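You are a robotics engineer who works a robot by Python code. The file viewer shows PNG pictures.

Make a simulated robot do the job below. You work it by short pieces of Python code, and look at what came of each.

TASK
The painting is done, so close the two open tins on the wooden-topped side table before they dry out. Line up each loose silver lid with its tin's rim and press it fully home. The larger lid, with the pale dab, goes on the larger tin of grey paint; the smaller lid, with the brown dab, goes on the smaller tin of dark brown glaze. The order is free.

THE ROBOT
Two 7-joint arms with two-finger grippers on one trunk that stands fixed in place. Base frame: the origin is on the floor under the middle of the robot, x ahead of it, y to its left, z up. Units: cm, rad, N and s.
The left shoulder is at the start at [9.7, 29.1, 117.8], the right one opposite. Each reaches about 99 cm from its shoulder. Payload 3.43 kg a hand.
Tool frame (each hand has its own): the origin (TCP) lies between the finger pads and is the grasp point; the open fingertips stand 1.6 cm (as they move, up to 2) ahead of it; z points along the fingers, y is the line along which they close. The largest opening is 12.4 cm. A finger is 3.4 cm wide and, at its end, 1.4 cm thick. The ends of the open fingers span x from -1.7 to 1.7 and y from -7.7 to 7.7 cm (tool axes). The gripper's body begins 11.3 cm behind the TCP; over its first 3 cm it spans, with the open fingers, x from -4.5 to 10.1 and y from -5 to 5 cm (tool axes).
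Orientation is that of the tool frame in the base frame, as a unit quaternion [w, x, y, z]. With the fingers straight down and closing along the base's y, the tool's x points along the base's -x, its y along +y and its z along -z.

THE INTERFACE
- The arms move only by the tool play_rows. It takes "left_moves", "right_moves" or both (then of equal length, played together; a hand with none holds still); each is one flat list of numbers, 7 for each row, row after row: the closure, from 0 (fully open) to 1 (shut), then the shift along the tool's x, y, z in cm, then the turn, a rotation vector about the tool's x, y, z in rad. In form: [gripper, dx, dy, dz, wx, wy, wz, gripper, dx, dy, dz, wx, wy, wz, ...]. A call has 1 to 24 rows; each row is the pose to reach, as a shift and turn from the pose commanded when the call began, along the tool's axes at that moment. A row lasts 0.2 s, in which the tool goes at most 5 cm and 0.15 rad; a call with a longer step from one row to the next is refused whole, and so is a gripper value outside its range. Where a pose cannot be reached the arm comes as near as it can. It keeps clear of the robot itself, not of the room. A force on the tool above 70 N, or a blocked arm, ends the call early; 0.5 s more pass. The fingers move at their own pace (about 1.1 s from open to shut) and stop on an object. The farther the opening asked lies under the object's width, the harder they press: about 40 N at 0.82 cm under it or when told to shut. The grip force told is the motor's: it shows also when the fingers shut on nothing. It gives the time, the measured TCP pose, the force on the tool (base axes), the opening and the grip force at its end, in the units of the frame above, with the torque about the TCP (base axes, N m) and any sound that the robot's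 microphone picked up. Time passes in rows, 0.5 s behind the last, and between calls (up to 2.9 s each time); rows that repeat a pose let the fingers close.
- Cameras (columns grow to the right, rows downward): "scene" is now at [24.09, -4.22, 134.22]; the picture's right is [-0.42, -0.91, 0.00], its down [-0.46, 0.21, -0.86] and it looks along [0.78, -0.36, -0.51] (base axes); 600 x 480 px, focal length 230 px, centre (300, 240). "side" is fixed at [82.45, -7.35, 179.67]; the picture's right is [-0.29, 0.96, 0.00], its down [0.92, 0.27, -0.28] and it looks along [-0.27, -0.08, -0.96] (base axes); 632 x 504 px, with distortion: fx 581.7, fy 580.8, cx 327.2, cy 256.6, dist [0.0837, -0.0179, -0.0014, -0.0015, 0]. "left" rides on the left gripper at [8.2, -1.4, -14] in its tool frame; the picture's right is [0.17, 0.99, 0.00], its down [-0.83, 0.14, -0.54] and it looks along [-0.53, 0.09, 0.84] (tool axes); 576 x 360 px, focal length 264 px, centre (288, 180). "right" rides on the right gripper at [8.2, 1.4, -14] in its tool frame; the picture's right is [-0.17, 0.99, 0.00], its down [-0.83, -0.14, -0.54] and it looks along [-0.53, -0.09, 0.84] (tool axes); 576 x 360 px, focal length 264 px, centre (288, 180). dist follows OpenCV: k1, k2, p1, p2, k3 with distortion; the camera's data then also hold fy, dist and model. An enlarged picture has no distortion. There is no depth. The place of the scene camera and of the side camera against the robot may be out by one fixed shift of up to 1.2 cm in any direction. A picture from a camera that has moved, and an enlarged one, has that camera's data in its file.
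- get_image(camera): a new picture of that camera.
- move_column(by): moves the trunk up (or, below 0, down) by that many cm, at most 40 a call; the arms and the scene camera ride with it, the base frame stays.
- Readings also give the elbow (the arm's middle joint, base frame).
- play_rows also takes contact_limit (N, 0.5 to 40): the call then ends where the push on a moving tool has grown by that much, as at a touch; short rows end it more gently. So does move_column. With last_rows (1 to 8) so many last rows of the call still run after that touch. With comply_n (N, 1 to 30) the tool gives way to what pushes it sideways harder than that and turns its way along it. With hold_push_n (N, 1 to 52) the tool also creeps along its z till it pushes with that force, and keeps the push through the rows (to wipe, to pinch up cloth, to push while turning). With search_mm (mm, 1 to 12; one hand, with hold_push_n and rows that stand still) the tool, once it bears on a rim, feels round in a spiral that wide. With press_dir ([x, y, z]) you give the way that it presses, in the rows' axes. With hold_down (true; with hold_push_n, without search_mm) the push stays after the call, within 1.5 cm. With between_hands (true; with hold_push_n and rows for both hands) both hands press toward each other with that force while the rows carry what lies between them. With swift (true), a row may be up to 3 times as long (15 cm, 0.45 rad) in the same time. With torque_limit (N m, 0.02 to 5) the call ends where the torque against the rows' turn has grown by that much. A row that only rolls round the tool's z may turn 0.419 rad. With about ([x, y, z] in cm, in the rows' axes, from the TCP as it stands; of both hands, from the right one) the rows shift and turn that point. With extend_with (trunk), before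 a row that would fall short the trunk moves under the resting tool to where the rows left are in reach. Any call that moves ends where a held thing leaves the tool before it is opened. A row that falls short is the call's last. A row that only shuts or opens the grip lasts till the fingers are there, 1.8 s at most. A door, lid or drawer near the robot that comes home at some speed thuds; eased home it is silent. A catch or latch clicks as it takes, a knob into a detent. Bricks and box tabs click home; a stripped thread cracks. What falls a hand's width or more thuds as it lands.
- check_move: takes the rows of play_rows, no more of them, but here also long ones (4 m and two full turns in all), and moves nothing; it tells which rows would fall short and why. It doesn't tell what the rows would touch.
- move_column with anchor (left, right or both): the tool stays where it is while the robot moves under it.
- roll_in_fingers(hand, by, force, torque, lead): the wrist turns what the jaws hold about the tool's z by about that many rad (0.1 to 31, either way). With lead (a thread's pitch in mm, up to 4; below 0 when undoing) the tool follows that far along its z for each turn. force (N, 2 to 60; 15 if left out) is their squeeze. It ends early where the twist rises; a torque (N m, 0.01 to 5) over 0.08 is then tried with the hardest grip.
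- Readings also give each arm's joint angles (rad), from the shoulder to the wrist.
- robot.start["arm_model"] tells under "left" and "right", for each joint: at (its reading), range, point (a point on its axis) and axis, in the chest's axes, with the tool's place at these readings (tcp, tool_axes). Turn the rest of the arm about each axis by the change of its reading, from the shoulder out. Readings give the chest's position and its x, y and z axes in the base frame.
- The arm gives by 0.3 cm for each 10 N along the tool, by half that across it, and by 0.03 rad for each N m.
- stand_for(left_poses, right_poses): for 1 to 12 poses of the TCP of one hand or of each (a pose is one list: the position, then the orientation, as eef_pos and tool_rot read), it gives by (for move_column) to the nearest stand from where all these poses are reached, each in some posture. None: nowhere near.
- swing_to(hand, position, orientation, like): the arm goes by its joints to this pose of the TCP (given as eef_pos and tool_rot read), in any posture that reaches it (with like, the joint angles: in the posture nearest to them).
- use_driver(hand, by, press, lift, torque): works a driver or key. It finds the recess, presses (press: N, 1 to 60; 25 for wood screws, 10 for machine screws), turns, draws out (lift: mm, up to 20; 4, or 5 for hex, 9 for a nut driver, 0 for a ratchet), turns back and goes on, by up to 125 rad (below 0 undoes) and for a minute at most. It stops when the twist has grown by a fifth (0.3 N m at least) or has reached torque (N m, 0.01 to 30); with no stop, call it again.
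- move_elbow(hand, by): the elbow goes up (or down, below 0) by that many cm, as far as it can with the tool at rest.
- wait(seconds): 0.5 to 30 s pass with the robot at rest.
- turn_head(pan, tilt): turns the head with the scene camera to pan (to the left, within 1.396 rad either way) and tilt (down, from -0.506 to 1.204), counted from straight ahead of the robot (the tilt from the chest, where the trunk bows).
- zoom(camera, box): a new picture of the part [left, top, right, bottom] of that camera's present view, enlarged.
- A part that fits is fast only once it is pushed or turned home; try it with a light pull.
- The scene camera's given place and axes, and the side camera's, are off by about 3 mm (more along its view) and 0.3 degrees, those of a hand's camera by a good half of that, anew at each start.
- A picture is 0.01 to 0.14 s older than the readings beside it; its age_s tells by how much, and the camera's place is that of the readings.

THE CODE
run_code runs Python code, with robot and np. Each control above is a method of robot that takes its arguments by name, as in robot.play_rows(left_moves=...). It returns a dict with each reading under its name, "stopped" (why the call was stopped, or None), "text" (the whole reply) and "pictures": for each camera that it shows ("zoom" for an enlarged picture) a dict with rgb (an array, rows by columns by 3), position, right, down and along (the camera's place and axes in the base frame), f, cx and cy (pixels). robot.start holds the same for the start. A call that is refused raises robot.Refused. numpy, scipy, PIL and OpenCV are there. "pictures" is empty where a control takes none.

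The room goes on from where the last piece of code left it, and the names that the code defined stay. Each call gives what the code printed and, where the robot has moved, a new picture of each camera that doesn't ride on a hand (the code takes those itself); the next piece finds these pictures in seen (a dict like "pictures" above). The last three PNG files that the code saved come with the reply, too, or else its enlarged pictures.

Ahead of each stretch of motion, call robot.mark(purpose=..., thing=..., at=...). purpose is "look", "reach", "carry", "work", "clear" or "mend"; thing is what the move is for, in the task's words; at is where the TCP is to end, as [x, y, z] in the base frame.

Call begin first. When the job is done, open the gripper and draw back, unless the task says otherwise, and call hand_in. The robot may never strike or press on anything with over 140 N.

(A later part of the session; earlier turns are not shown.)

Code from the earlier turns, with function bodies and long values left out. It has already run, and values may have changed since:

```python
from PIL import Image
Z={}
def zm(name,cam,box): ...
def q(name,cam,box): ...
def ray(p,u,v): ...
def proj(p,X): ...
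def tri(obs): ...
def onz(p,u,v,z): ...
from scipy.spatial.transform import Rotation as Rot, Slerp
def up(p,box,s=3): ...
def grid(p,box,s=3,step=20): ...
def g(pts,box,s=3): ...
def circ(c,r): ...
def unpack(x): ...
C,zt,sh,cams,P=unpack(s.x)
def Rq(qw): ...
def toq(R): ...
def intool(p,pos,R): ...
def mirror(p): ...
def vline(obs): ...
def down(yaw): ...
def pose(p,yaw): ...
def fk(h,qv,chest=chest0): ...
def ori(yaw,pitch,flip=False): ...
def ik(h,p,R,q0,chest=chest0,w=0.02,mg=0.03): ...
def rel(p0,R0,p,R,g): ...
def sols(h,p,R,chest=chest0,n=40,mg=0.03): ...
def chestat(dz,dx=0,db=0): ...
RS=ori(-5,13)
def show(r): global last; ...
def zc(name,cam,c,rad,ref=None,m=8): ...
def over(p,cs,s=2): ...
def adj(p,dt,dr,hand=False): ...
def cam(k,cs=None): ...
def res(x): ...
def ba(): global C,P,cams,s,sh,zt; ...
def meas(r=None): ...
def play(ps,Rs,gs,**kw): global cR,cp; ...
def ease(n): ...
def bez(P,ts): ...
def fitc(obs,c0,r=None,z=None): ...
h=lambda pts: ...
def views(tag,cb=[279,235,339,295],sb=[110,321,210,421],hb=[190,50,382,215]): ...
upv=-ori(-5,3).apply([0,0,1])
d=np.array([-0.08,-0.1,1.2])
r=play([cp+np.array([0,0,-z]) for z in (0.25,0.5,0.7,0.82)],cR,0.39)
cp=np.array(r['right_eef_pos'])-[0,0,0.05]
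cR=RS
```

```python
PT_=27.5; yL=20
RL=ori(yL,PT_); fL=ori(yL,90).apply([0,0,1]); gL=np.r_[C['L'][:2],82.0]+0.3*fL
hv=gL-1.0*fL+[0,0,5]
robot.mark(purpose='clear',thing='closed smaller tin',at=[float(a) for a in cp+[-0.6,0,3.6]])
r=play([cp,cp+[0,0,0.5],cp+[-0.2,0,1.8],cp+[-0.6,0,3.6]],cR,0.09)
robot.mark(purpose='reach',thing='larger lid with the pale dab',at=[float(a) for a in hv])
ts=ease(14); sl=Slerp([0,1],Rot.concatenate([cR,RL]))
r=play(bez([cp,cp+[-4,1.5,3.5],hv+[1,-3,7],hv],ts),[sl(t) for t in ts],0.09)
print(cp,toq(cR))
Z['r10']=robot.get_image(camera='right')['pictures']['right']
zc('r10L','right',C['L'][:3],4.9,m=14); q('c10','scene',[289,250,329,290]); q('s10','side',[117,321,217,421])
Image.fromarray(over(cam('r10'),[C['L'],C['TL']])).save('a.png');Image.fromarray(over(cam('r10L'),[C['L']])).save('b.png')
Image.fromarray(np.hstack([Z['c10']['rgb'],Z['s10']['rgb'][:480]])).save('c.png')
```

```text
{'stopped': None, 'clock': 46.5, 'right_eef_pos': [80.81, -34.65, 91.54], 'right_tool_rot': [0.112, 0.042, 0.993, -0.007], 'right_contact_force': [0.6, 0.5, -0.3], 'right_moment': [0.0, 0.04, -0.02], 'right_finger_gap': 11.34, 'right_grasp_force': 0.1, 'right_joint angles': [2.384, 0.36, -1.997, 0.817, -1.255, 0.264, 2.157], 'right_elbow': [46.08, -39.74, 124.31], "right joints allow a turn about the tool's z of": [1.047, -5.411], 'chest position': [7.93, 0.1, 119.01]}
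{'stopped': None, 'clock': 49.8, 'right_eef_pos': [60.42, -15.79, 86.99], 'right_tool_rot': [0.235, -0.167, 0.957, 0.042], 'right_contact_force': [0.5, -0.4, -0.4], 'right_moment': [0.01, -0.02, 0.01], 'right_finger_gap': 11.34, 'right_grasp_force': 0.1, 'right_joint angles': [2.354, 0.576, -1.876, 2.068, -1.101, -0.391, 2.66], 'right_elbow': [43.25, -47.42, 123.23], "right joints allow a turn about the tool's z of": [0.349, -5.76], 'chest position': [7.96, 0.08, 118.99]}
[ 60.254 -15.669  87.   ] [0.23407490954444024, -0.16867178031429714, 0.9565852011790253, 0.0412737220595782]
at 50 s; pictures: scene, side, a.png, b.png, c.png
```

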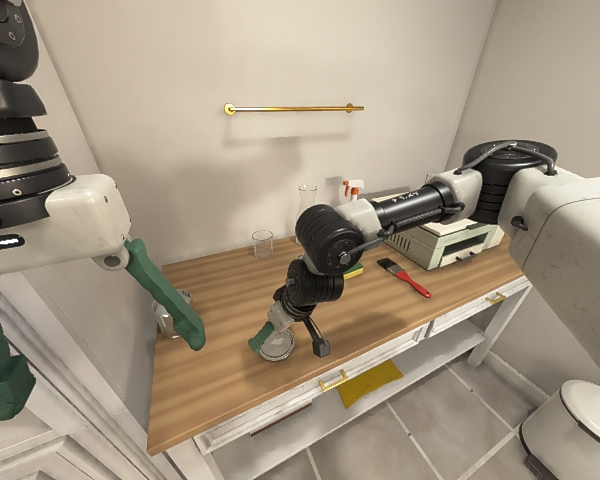

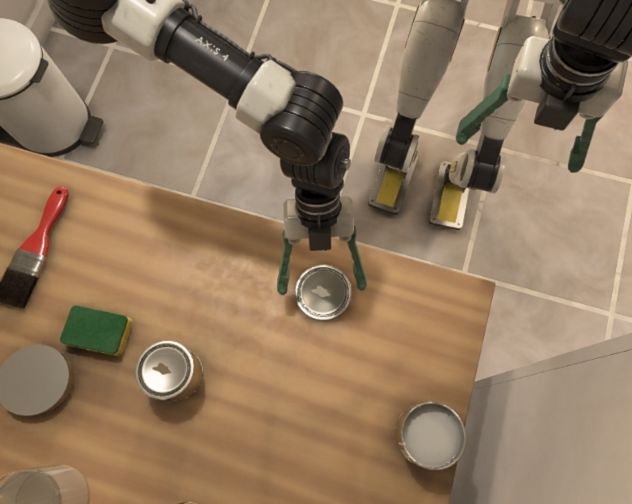

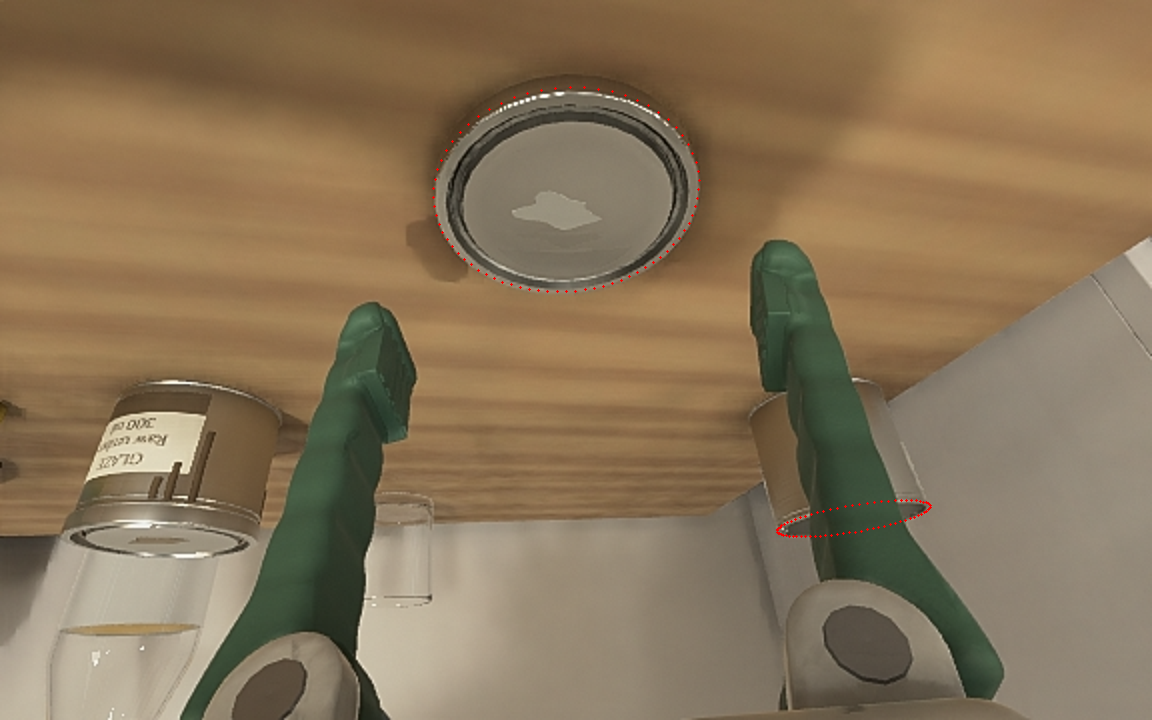

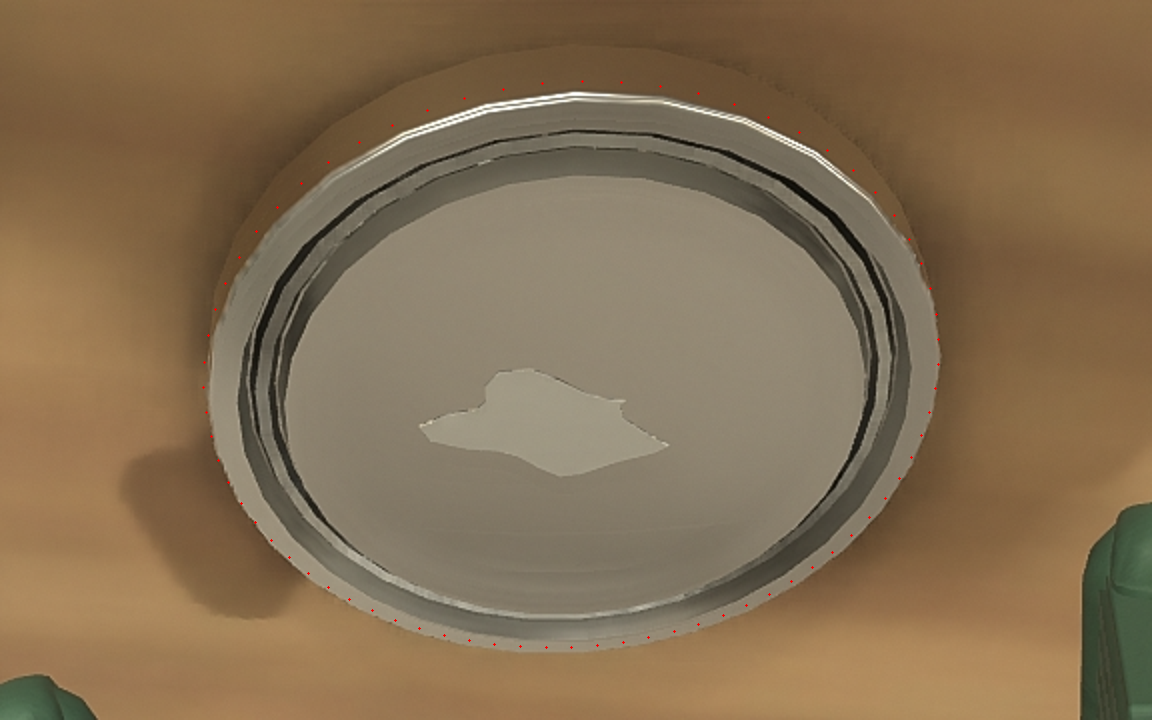

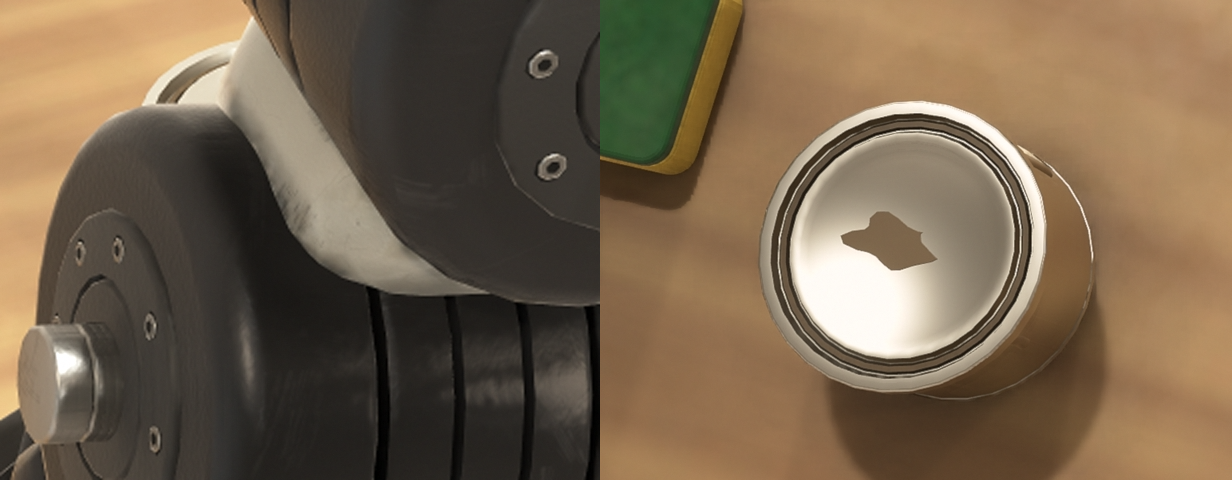

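```python
cp=cp+[0.15,-0.06,0]
print('lid L in hand cam',fitc([(cam('r10L'),h([(208,390),(245,510),(330,595),(440,640),(560,653),(700,632),(830,560),(915,460),(941,355),(900,235),(820,155),(660,98),(575,93),(400,135),(280,220)]))],C['L'],z=80.62))
for yT in (26,30,34):
    fT=ori(yT,90).apply([0,0,1]); gT=np.r_[C['TL'][:2],90.7]+0.3*fT; pt=PT_
    way=[(gL,RL),(gL+[1,1,7],RL),(gT+[-8,-10,3],ori((yL+yT)/2,pt)),(gT+[0,0,3],ori(yT,pt)),(gT,ori(yT,pt)),(gT+0.5*fT-[0,0,4.2],ori(yT,pt))]
    print(yT,robot.check_move(right_moves=sum([rel(cp,cR,p,R,0) for p,R in way],[]))['text'])
q('r10T','right',[20,180,150,290]); Image.fromarray(over(Z['r10T'],[])[::-1,::-1]).save('a.png')
```

```text
lid L in hand cam (array([ 61.061, -15.372,  80.625,   4.882]), 0.016)
26 every row is in reach
30 every row is in reach
34 every row is in reach
at 50 s; pictures: scene, side, a.png
```

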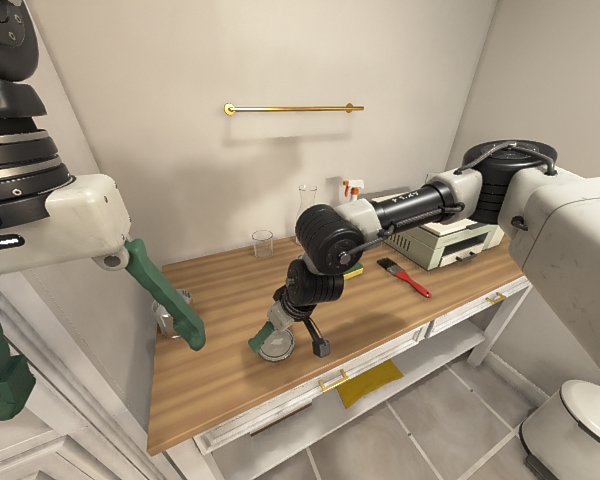

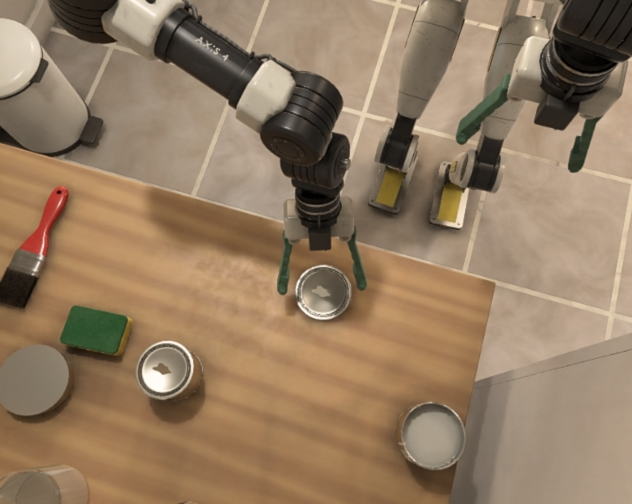

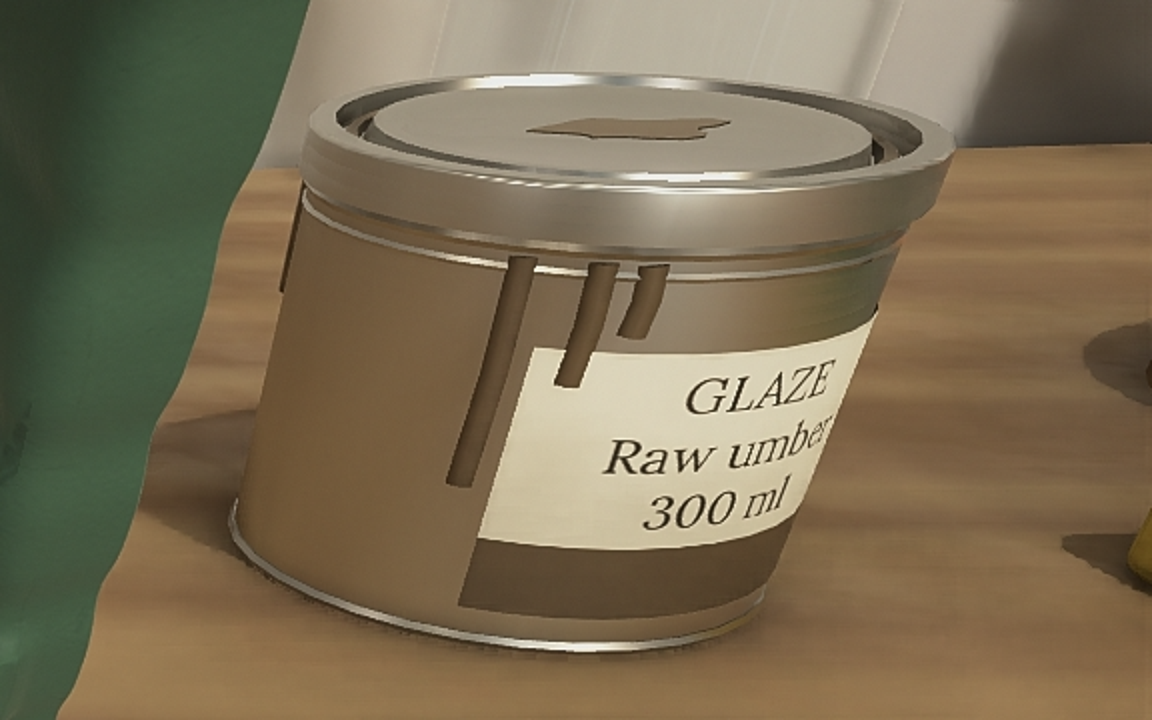

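```python
gp=np.r_[np.array([60.98,-15.41])+0.35*fL[:2],82.6]
robot.mark(purpose='reach',thing='larger lid with the pale dab',at=[float(gp[0]),float(gp[1]),82.05])
ps=[cp+(gp-cp)*np.array([min(1,t*1.25),min(1,t*1.25),t]) for t in (0.11,0.33,0.55,0.77,0.88,0.955,1)]+[gp-[0,0,0.08*i] for i in range(1,16)]
r=play(ps,RL,0.09,contact_limit=2.5)
HB=[180,50,392,225]
views('11',cb=[240,305,312,377],sb=[274,243,374,343],hb=HB)
```

```text
{'stopped': "stopped in row 16 (right hand): the force on the tool changed by as much as was asked; the commanded pose now lies on the row's line, as far along as the tool got", 'clock': 54.1, 'right_eef_pos': [61.3, -15.42, 81.96], 'right_tool_rot': [0.235, -0.167, 0.957, 0.041], 'right_contact_force': [0.5, -0.3, 0.6], 'right_moment': [-0.05, -0.02, -0.01], 'right_finger_gap': 11.34, 'right_grasp_force': 0.0, 'right_joint angles': [2.257, 0.553, -1.915, 1.991, -1.018, -0.468, 2.578], 'right_elbow': [43.92, -46.78, 119.98], "right joints allow a turn about the tool's z of": [0.524, -5.76], 'chest position': [8.0, -0.07, 119.17], 'stopped in row 16 (right hand)': "the force on the tool changed by as much as was asked; the commanded pose now lies on the row's line, as far along as the tool got"}
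at 54 s; pictures: scene, side, a.png, b.png, c.png
```

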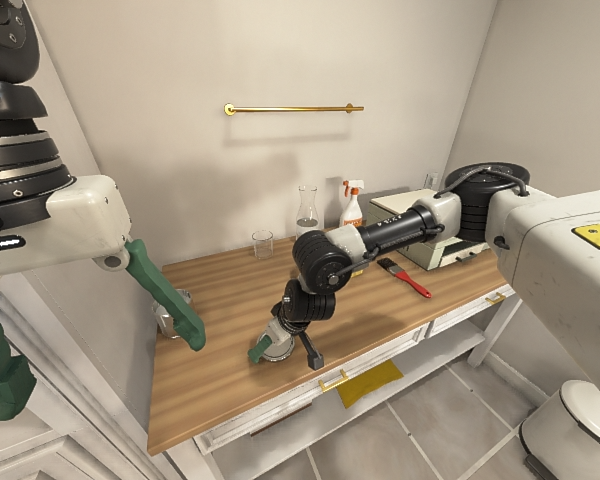

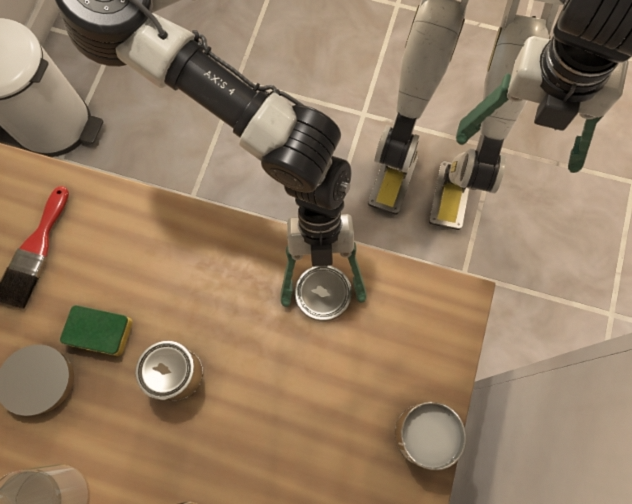

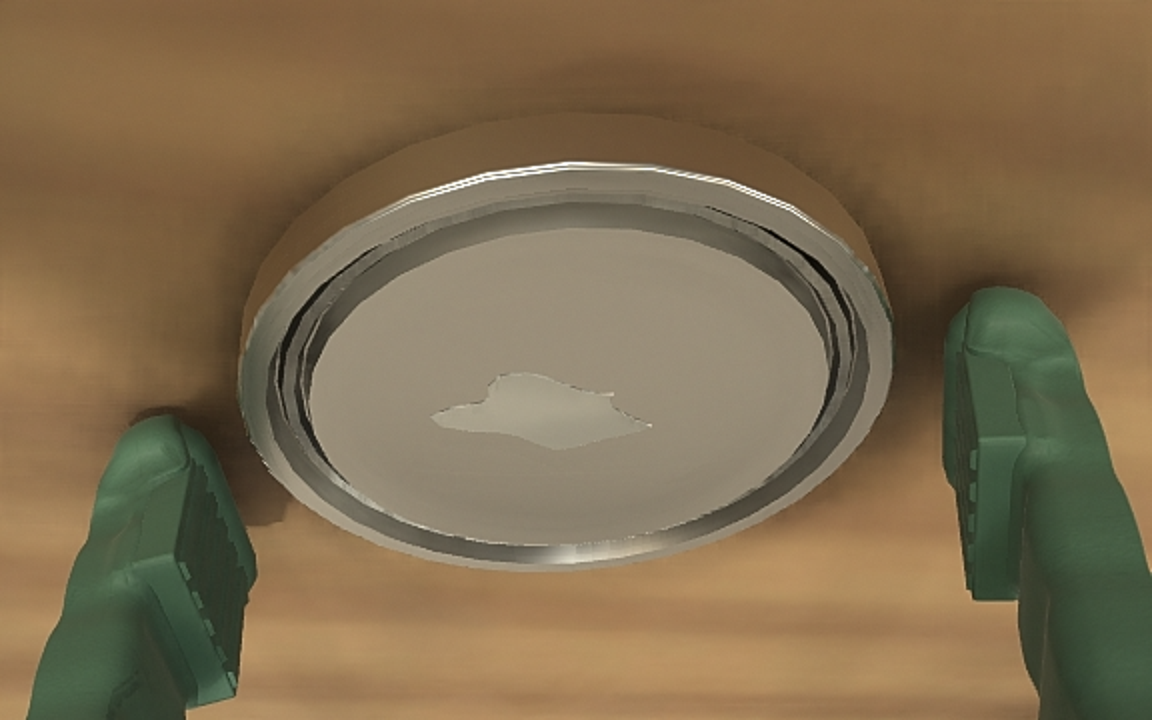

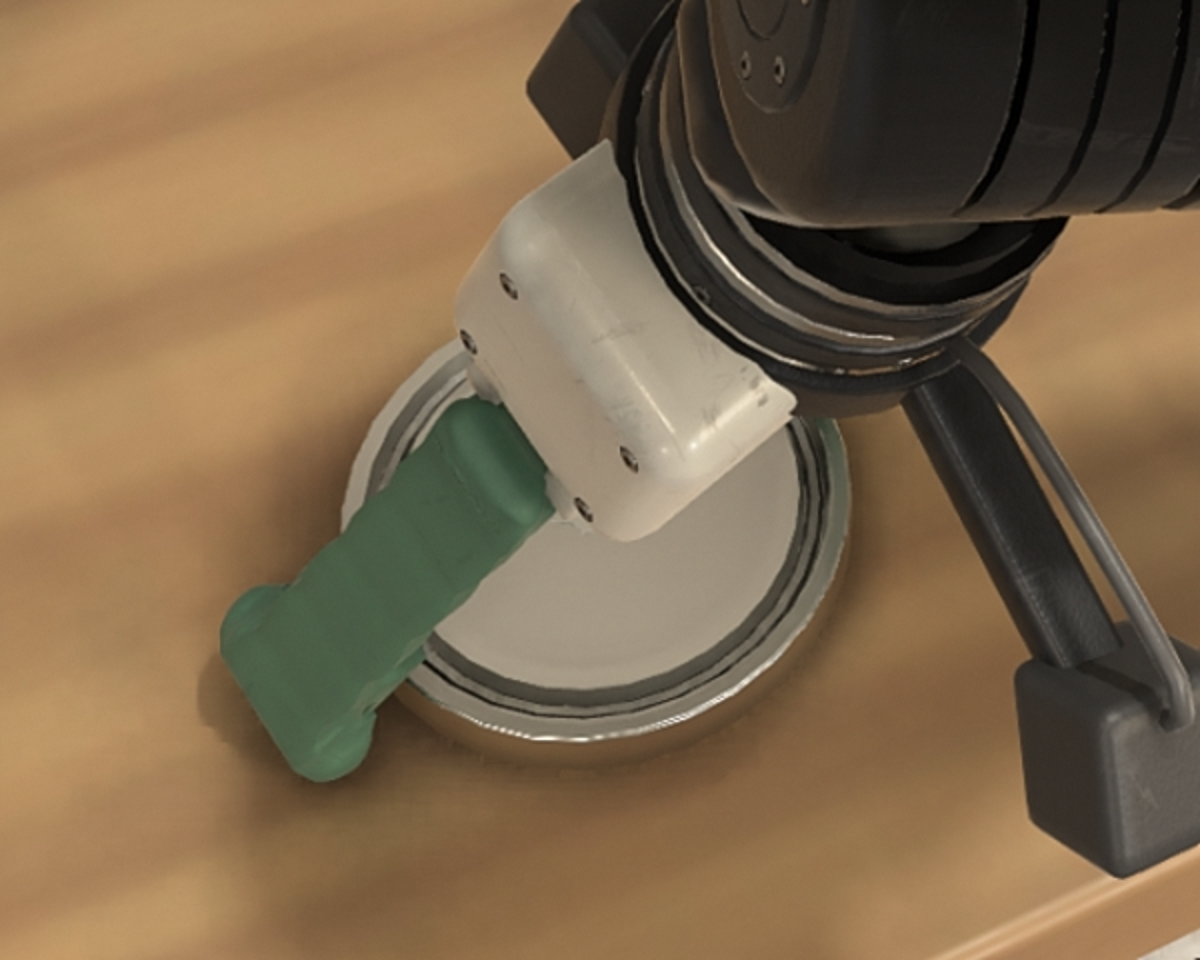

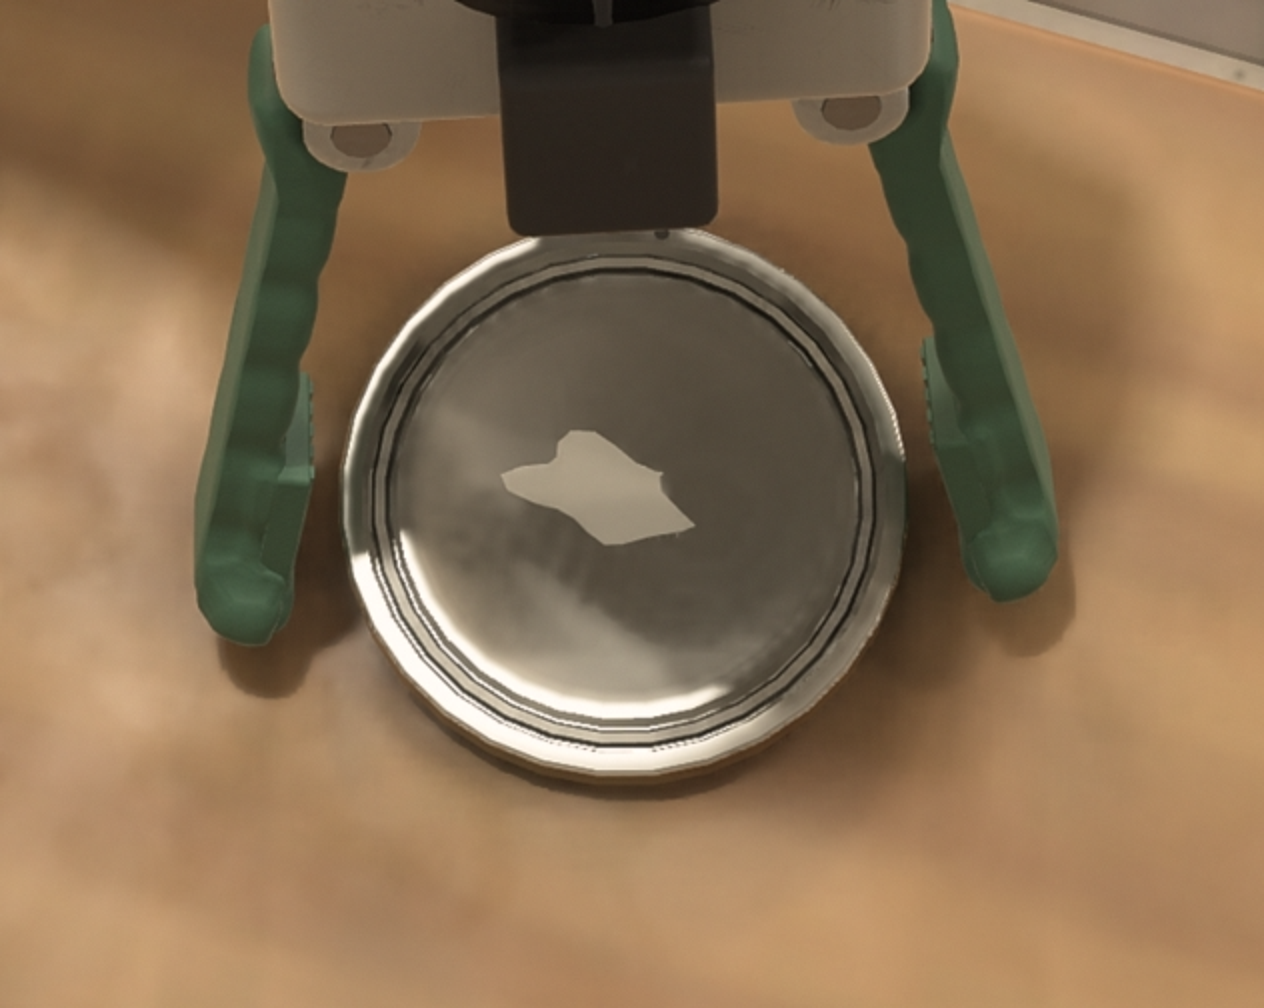

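```python
cR=RL
robot.mark(purpose='reach',thing='larger lid with the pale dab',at=[float(a) for a in cp])
r=play([cp]*2,cR,[0.19,0.33])
views('12',cb=[240,305,312,377],sb=[274,243,374,343],hb=HB)
```

```text
{'stopped': None, 'clock': 55.0, 'right_eef_pos': [61.26, -15.29, 82.21], 'right_tool_rot': [0.236, -0.167, 0.957, 0.041], 'right_contact_force': [0.0, -0.2, 3.7], 'right_mean force': [-0.06, 0.12, 2.38], 'right_moment': [0.0, 0.03, -0.01], 'right_finger_gap': 9.82, 'right_grasp_force': 40.3, 'right_joint angles': [2.258, 0.553, -1.915, 1.993, -1.019, -0.468, 2.578], 'right_elbow': [44.09, -46.45, 119.97], "right joints allow a turn about the tool's z of": [0.524, -5.76], 'chest position': [7.98, -0.07, 119.17]}
at 55 s; pictures: scene, side, a.png, b.png, c.png
```

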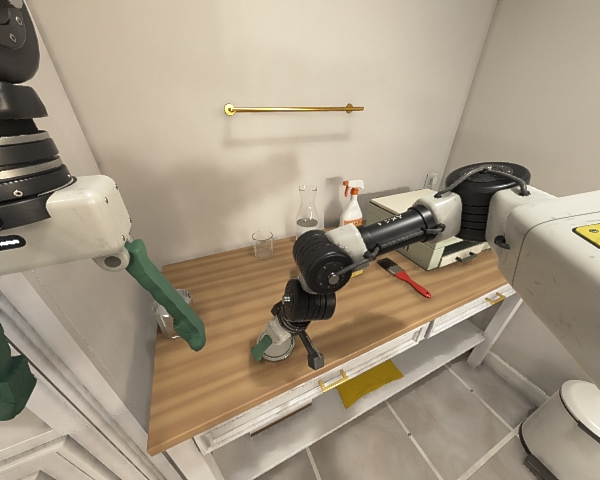

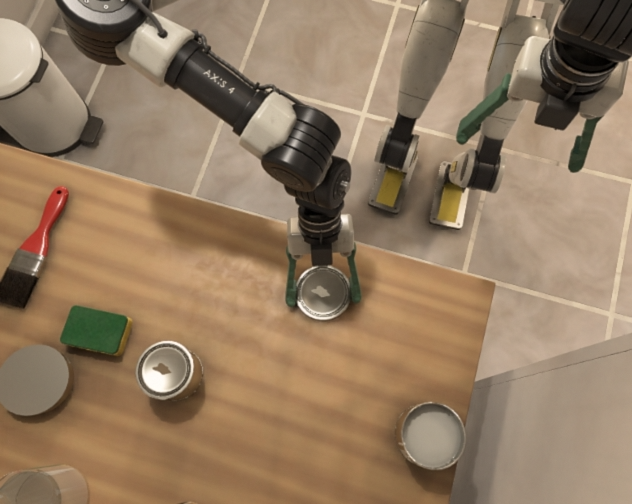

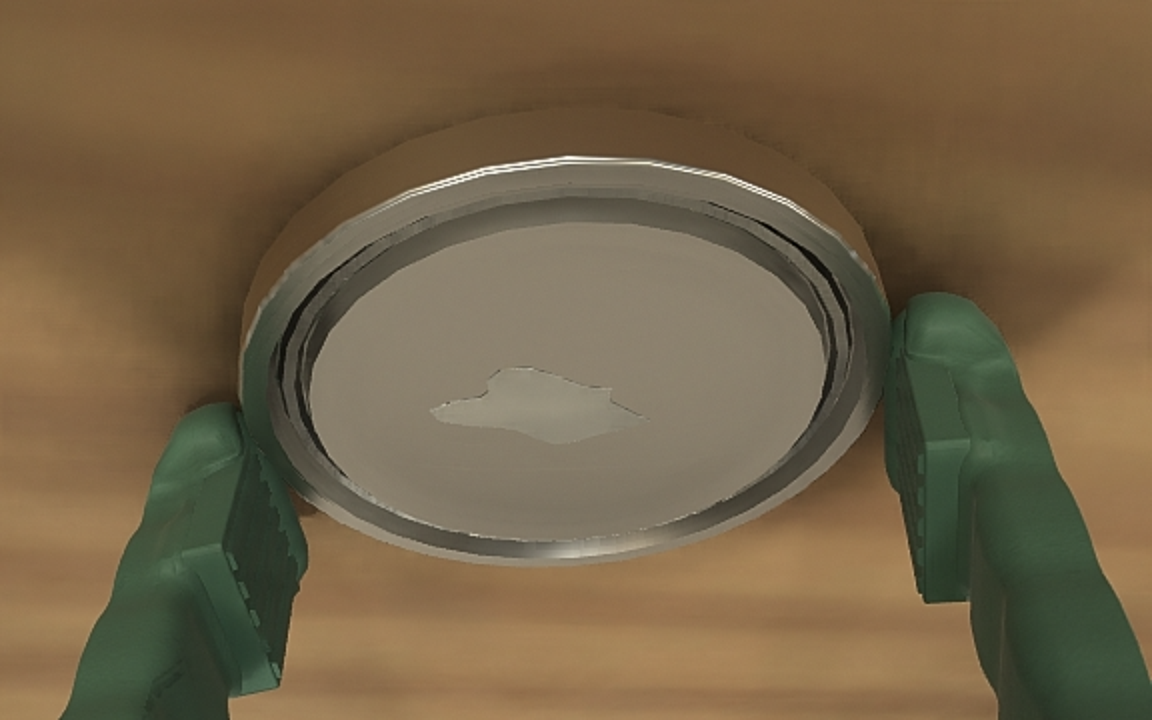

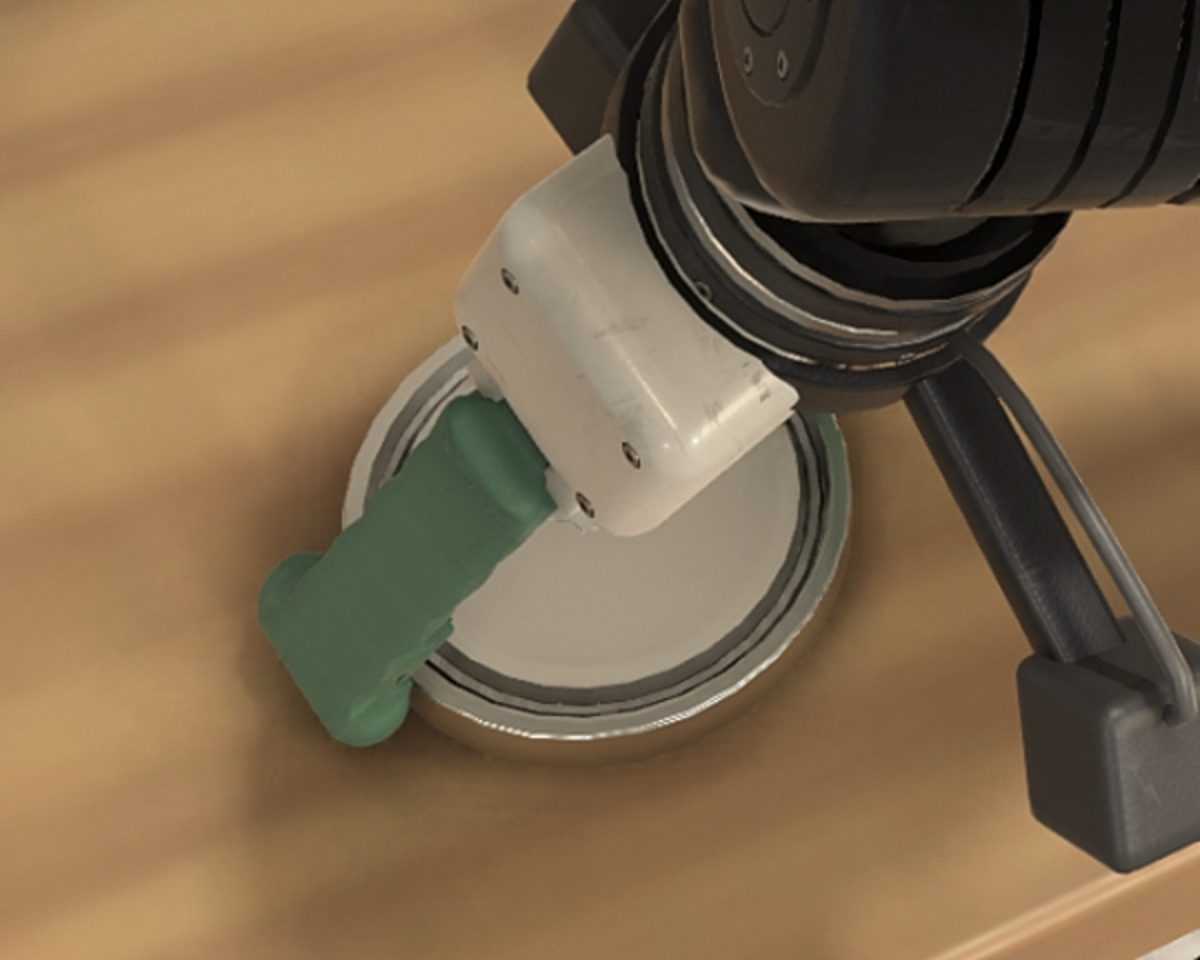

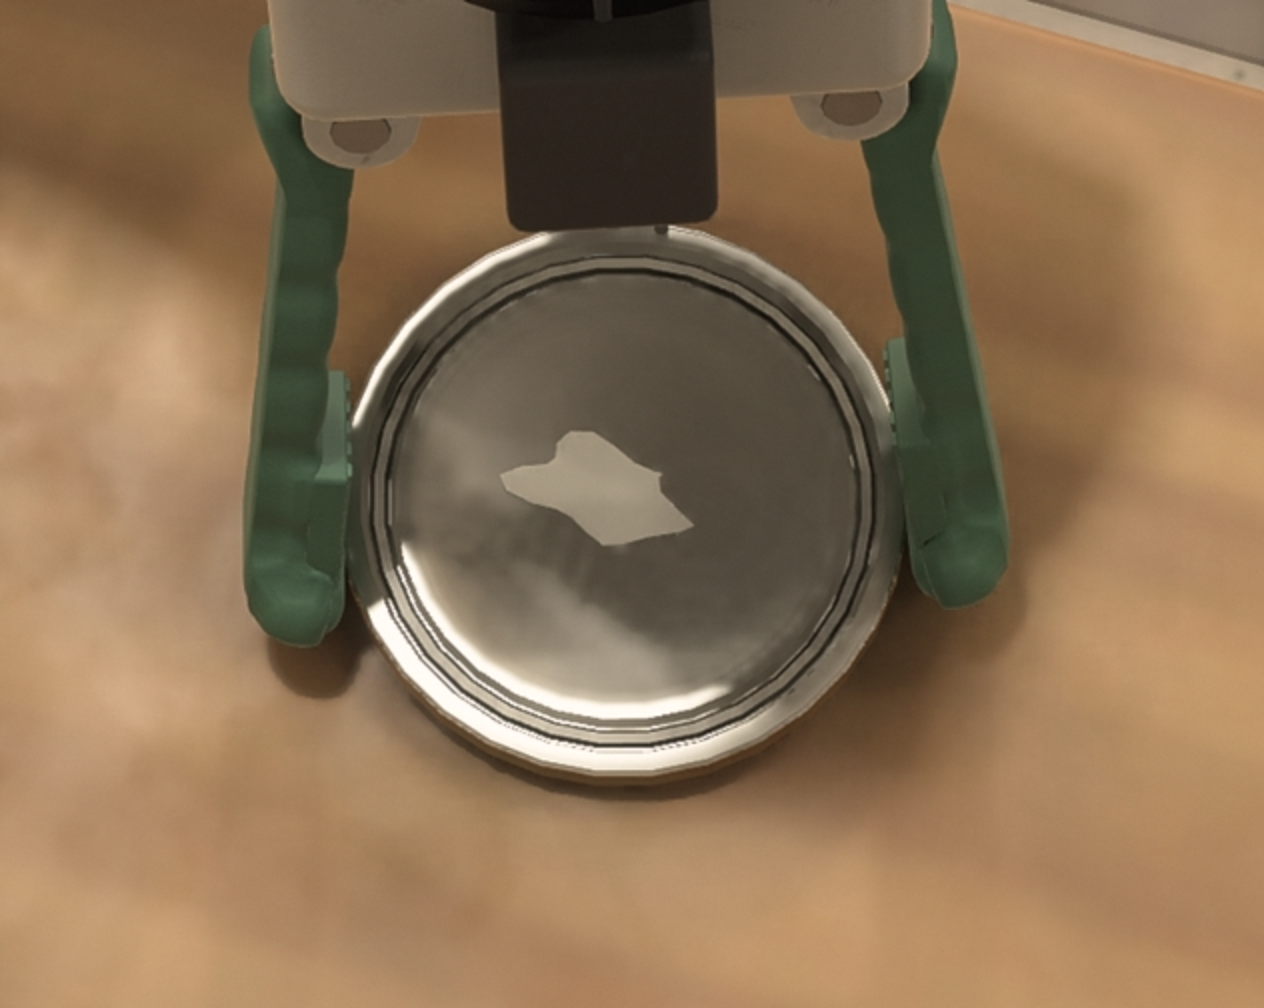

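```python
pg=np.array([61.27,-15.35,82.17]); cp=np.array([61.29,-15.35,82.02]); lidT=RL.inv().apply(C['L'][:3]-pg); print(lidT)
yT=30; RT=ori(yT,PT_); fT=ori(yT,90).apply([0,0,1])
tgt=C['TL'][:3]+[0,0,3.3]-RT.apply(lidT); print(tgt)
ts=ease(18); ps=bez([cp,cp+[0,0,13],tgt+[-7,-9,2.0],tgt],ts); sl=Slerp([0,1],Rot.concatenate([cR,RT])); Rs=[sl(t) for t in ts]
print([(round(float(np.linalg.norm(p[:2]-C['TL'][:2])),1),round(float(p[2]-2.47-88.2),1)) for p in ps])
ck=robot.check_move(right_moves=sum([rel(cp,cR,p,R,0.33) for p,R in zip(ps+[tgt-[0,0,3],tgt-[0,0,6.5]+0.5*fT],Rs+[RT,RT])],[]))['text']; print(ck)
if ck.startswith('every'):
    robot.mark(purpose='carry',thing='larger lid to the larger tin of grey paint',at=[float(a) for a in tgt])
    r=play(ps,Rs,0.33)
    q('r13','right',HB); q('c13','scene',[130,265,210,345]); q('s13','side',[385,386,485,486]); q('l13','left',[230,205,310,285])
    p4,R4=meas(); lid4=np.r_[p4+R4.apply(lidT),C['L'][3]]; print(lid4)
    Image.fromarray(over(cam('r13'),[lid4,C['TL']])).save('a.png');Image.fromarray(over(cam('l13'),[lid4,C['TL']])).save('b.png');Image.fromarray(over(cam('s13'),[lid4,C['TL']])).save('c.png')
```

```text
[1.036 0.048 1.202]
[79.04   6.992 93.025]
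[(28.2, -8.3), (28.2, -7.4), (27.9, -6.0), (27.4, -4.3), (26.5, -2.6), (25.2, -1.0), (23.3, 0.5), (20.9, 1.6), (18.2, 2.5), (15.3, 3.0), (12.3, 3.3), (9.3, 3.3), (6.6, 3.2), (4.2, 3.0), (2.3, 2.8), (0.9, 2.6), (0.2, 2.4), (0.4, 2.4)]
every row is in reach
{'stopped': None, 'clock': 59.5, 'right_eef_pos': [78.9, 6.96, 92.98], 'right_tool_rot': [0.231, -0.253, 0.938, 0.062], 'right_contact_force': [-0.2, 0.3, 0.3], 'right_moment': [0.0, -0.01, 0.0], 'right_finger_gap': 9.82, 'right_grasp_force': 39.6, 'right_joint angles': [2.299, -0.133, -1.73, 0.822, -1.093, 0.003, 2.04], 'right_elbow': [47.24, -20.92, 122.27], "right joints allow a turn about the tool's z of": [1.571, 0.0], 'chest position': [8.01, -0.06, 119.12]}
[78.565  6.82  91.434  4.867]
at 60 s; pictures: scene, side, a.png, b.png, c.png
```

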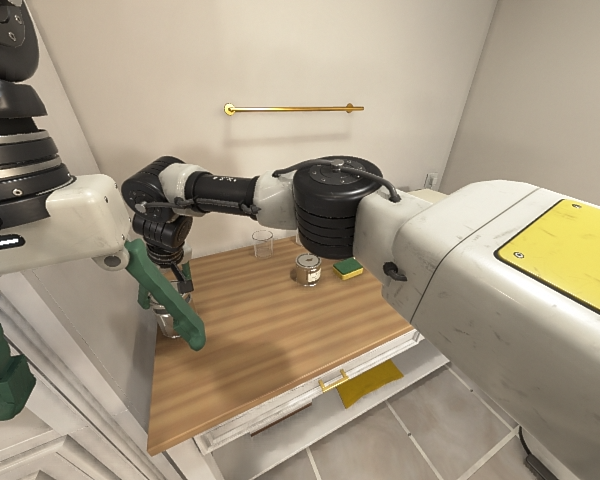

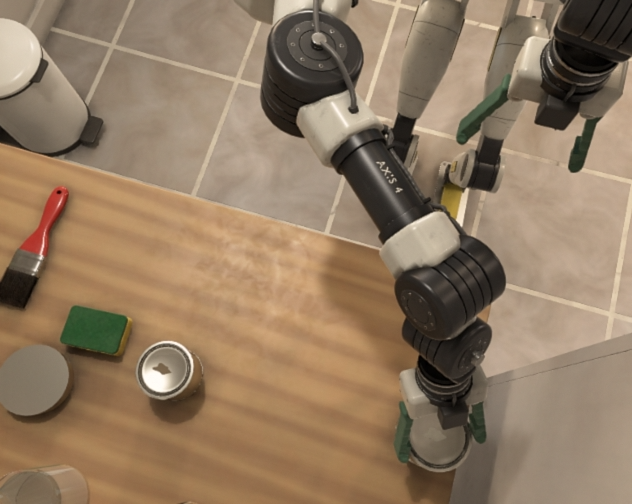

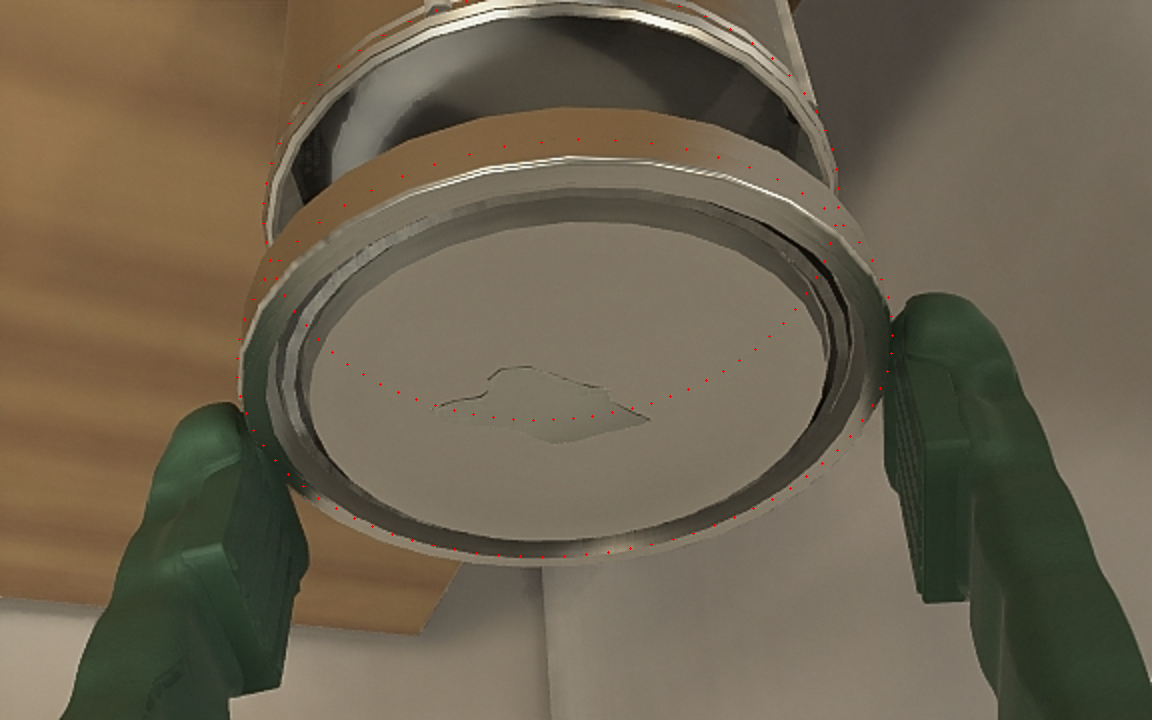

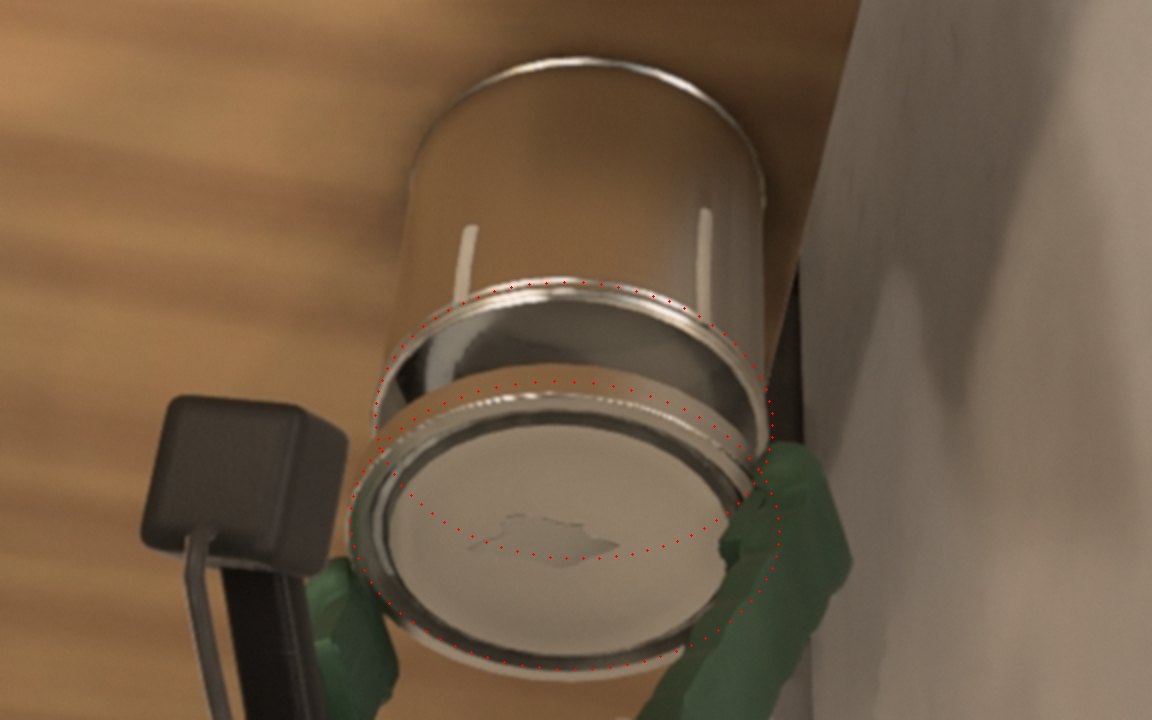

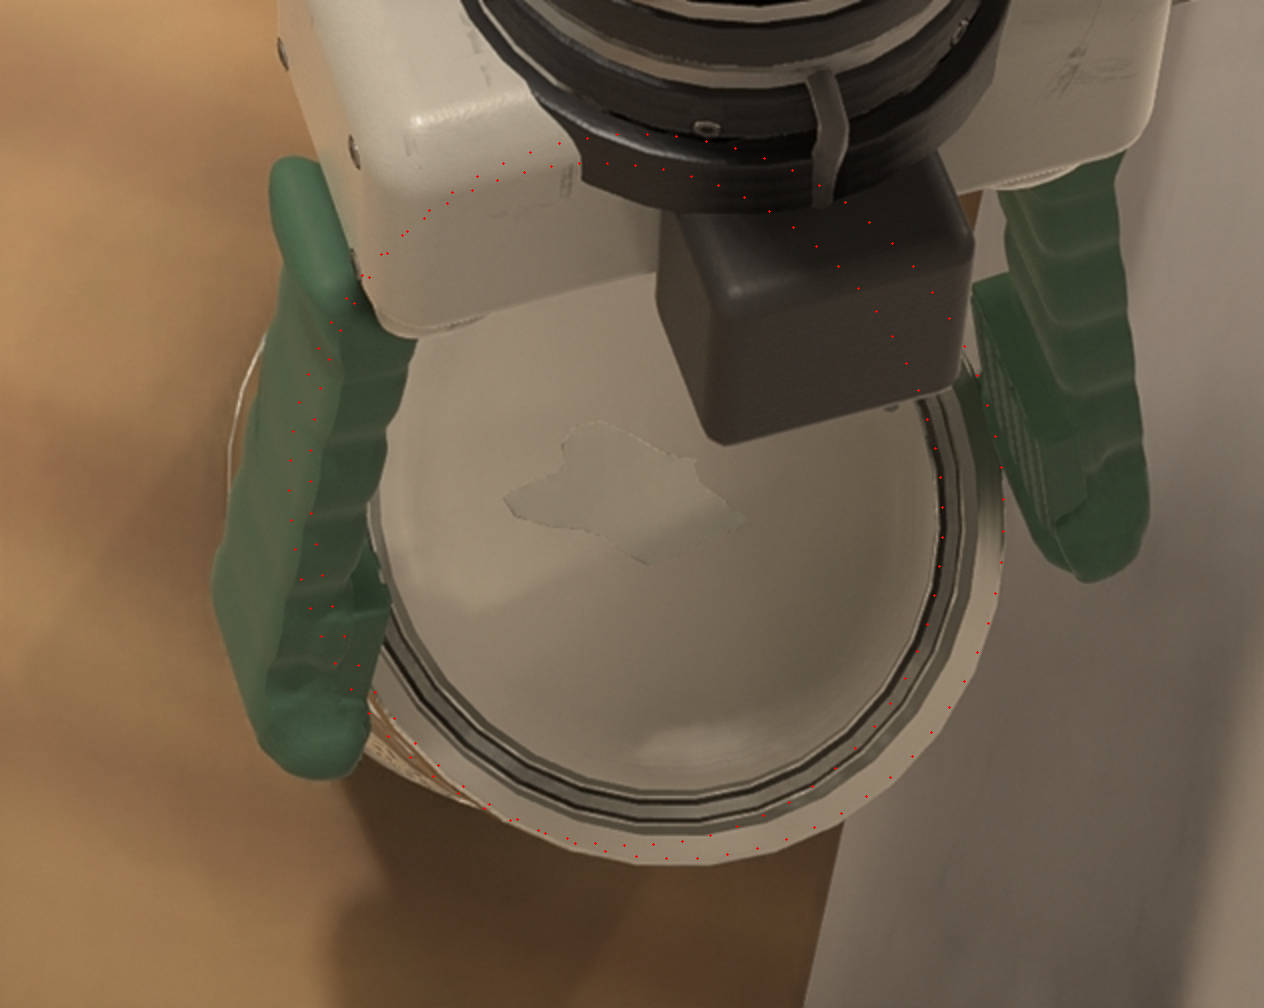

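```python
lp=h([(372,688),(430,760),(500,818),(570,850),(670,866),(775,853),(845,820),(932,737),(988,640),(1004,530)])
for z in (91.45,91.6): print('side lid',fitc([(cam('s13'),lp)],lid4,z=z))
print('side tin',fitc([(cam('sTL'),[(161,240),(200,137),(312,82.5),(440,133),(487,262),(447,370),(335,422),(210,373)])],C['TL'],z=88.18))
lpl=h([(347,530),(375,605),(450,660),(565,682),(680,657),(750,485),(690,425),(620,399),(555,392),(470,404),(395,446)])
tpl=h([(372,420),(400,355),(470,305),(570,286),(660,303),(730,350),(769,425)])
print('left lid',fitc([(cam('l13'),lpl)],lid4,z=91.55),'tin',fitc([(cam('l13'),tpl)],C['TL'],z=88.18))
lpr=h([(239,385),(290,487),(390,545),(520,567),(660,551),(790,497),(880,400),(889,320),(840,240),(730,175),(650,159),(565,156),(405,190),(300,255)])
tpr=h([(263,215),(290,135),(365,60),(430,22),(560,2),(660,12),(750,55),(810,115),(836,180)])
for z in (91.45,91.6): print('right lid',fitc([(cam('r13'),lpr)],lid4,z=z),'tin',fitc([(cam('r13'),tpr)],C['TL'],z=88.18))
print(C['TL'])
```

```text
side lid (array([78.69 ,  6.883, 91.434,  4.824]), 0.016)
side lid (array([78.696,  6.856, 91.434,  4.816]), 0.016)
side tin (array([78.699,  6.875, 88.18 ,  4.756]), 0.045)
left lid (array([78.841,  6.732, 91.434,  4.872]), 0.059) tin (array([78.847,  6.8  , 88.18 ,  4.727]), 0.033)
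right lid (array([78.835,  6.905, 91.434,  4.93 ]), 0.021) tin (array([78.91 ,  6.918, 88.18 ,  4.792]), 0.015)
right lid (array([78.652,  6.823, 91.434,  4.857]), 0.021) tin (array([78.91 ,  6.918, 88.18 ,  4.792]), 0.015)
[78.701  6.852 88.18   4.749]
at 60 s; pictures: none, as the robot has not moved
```

```python
robot.mark(purpose='carry',thing='larger lid onto the rim of the larger tin',at=[float(cp[0]),float(cp[1]),90.6])
ds=[0.3,0.75,1.2,1.6,1.9,2.05]+[2.05+0.1*i for i in range(1,12)]
r=play([cp+[0.02,0.01,-d] for d in ds],cR,0.33,contact_limit=4); cR=RT
def viewsL(t):
    q('r'+t,'right',[180,30,392,215]); q('s'+t,'side',[385,386,485,486]); q('l'+t,'left',[230,205,310,285])
    for f,k in zip('abc','rls'): Image.fromarray(over(Z[k+t],[])).save(f+'.png')
viewsL('14')
```

```text
{'stopped': "stopped in row 9 (right hand): the force on the tool changed by as much as was asked; the commanded pose now lies on the row's line, as far along as the tool got", 'clock': 61.9, 'right_eef_pos': [79.06, 7.05, 90.83], 'right_tool_rot': [0.231, -0.252, 0.938, 0.062], 'right_contact_force': [1.1, 0.1, -0.6], 'right_moment': [0.03, 0.02, -0.03], 'right_finger_gap': 9.82, 'right_grasp_force': 39.5, 'right_joint angles': [2.241, -0.134, -1.688, 0.796, -1.091, -0.056, 1.993], 'right_elbow': [47.33, -20.82, 120.39], "right joints allow a turn about the tool's z of": [2.967, -0.175], 'chest position': [8.0, -0.07, 119.17], 'stopped in row 9 (right hand)': "the force on the tool changed by as much as was asked; the commanded pose now lies on the row's line, as far along as the tool got"}
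at 62 s; pictures: scene, side, a.png, b.png, c.png
```

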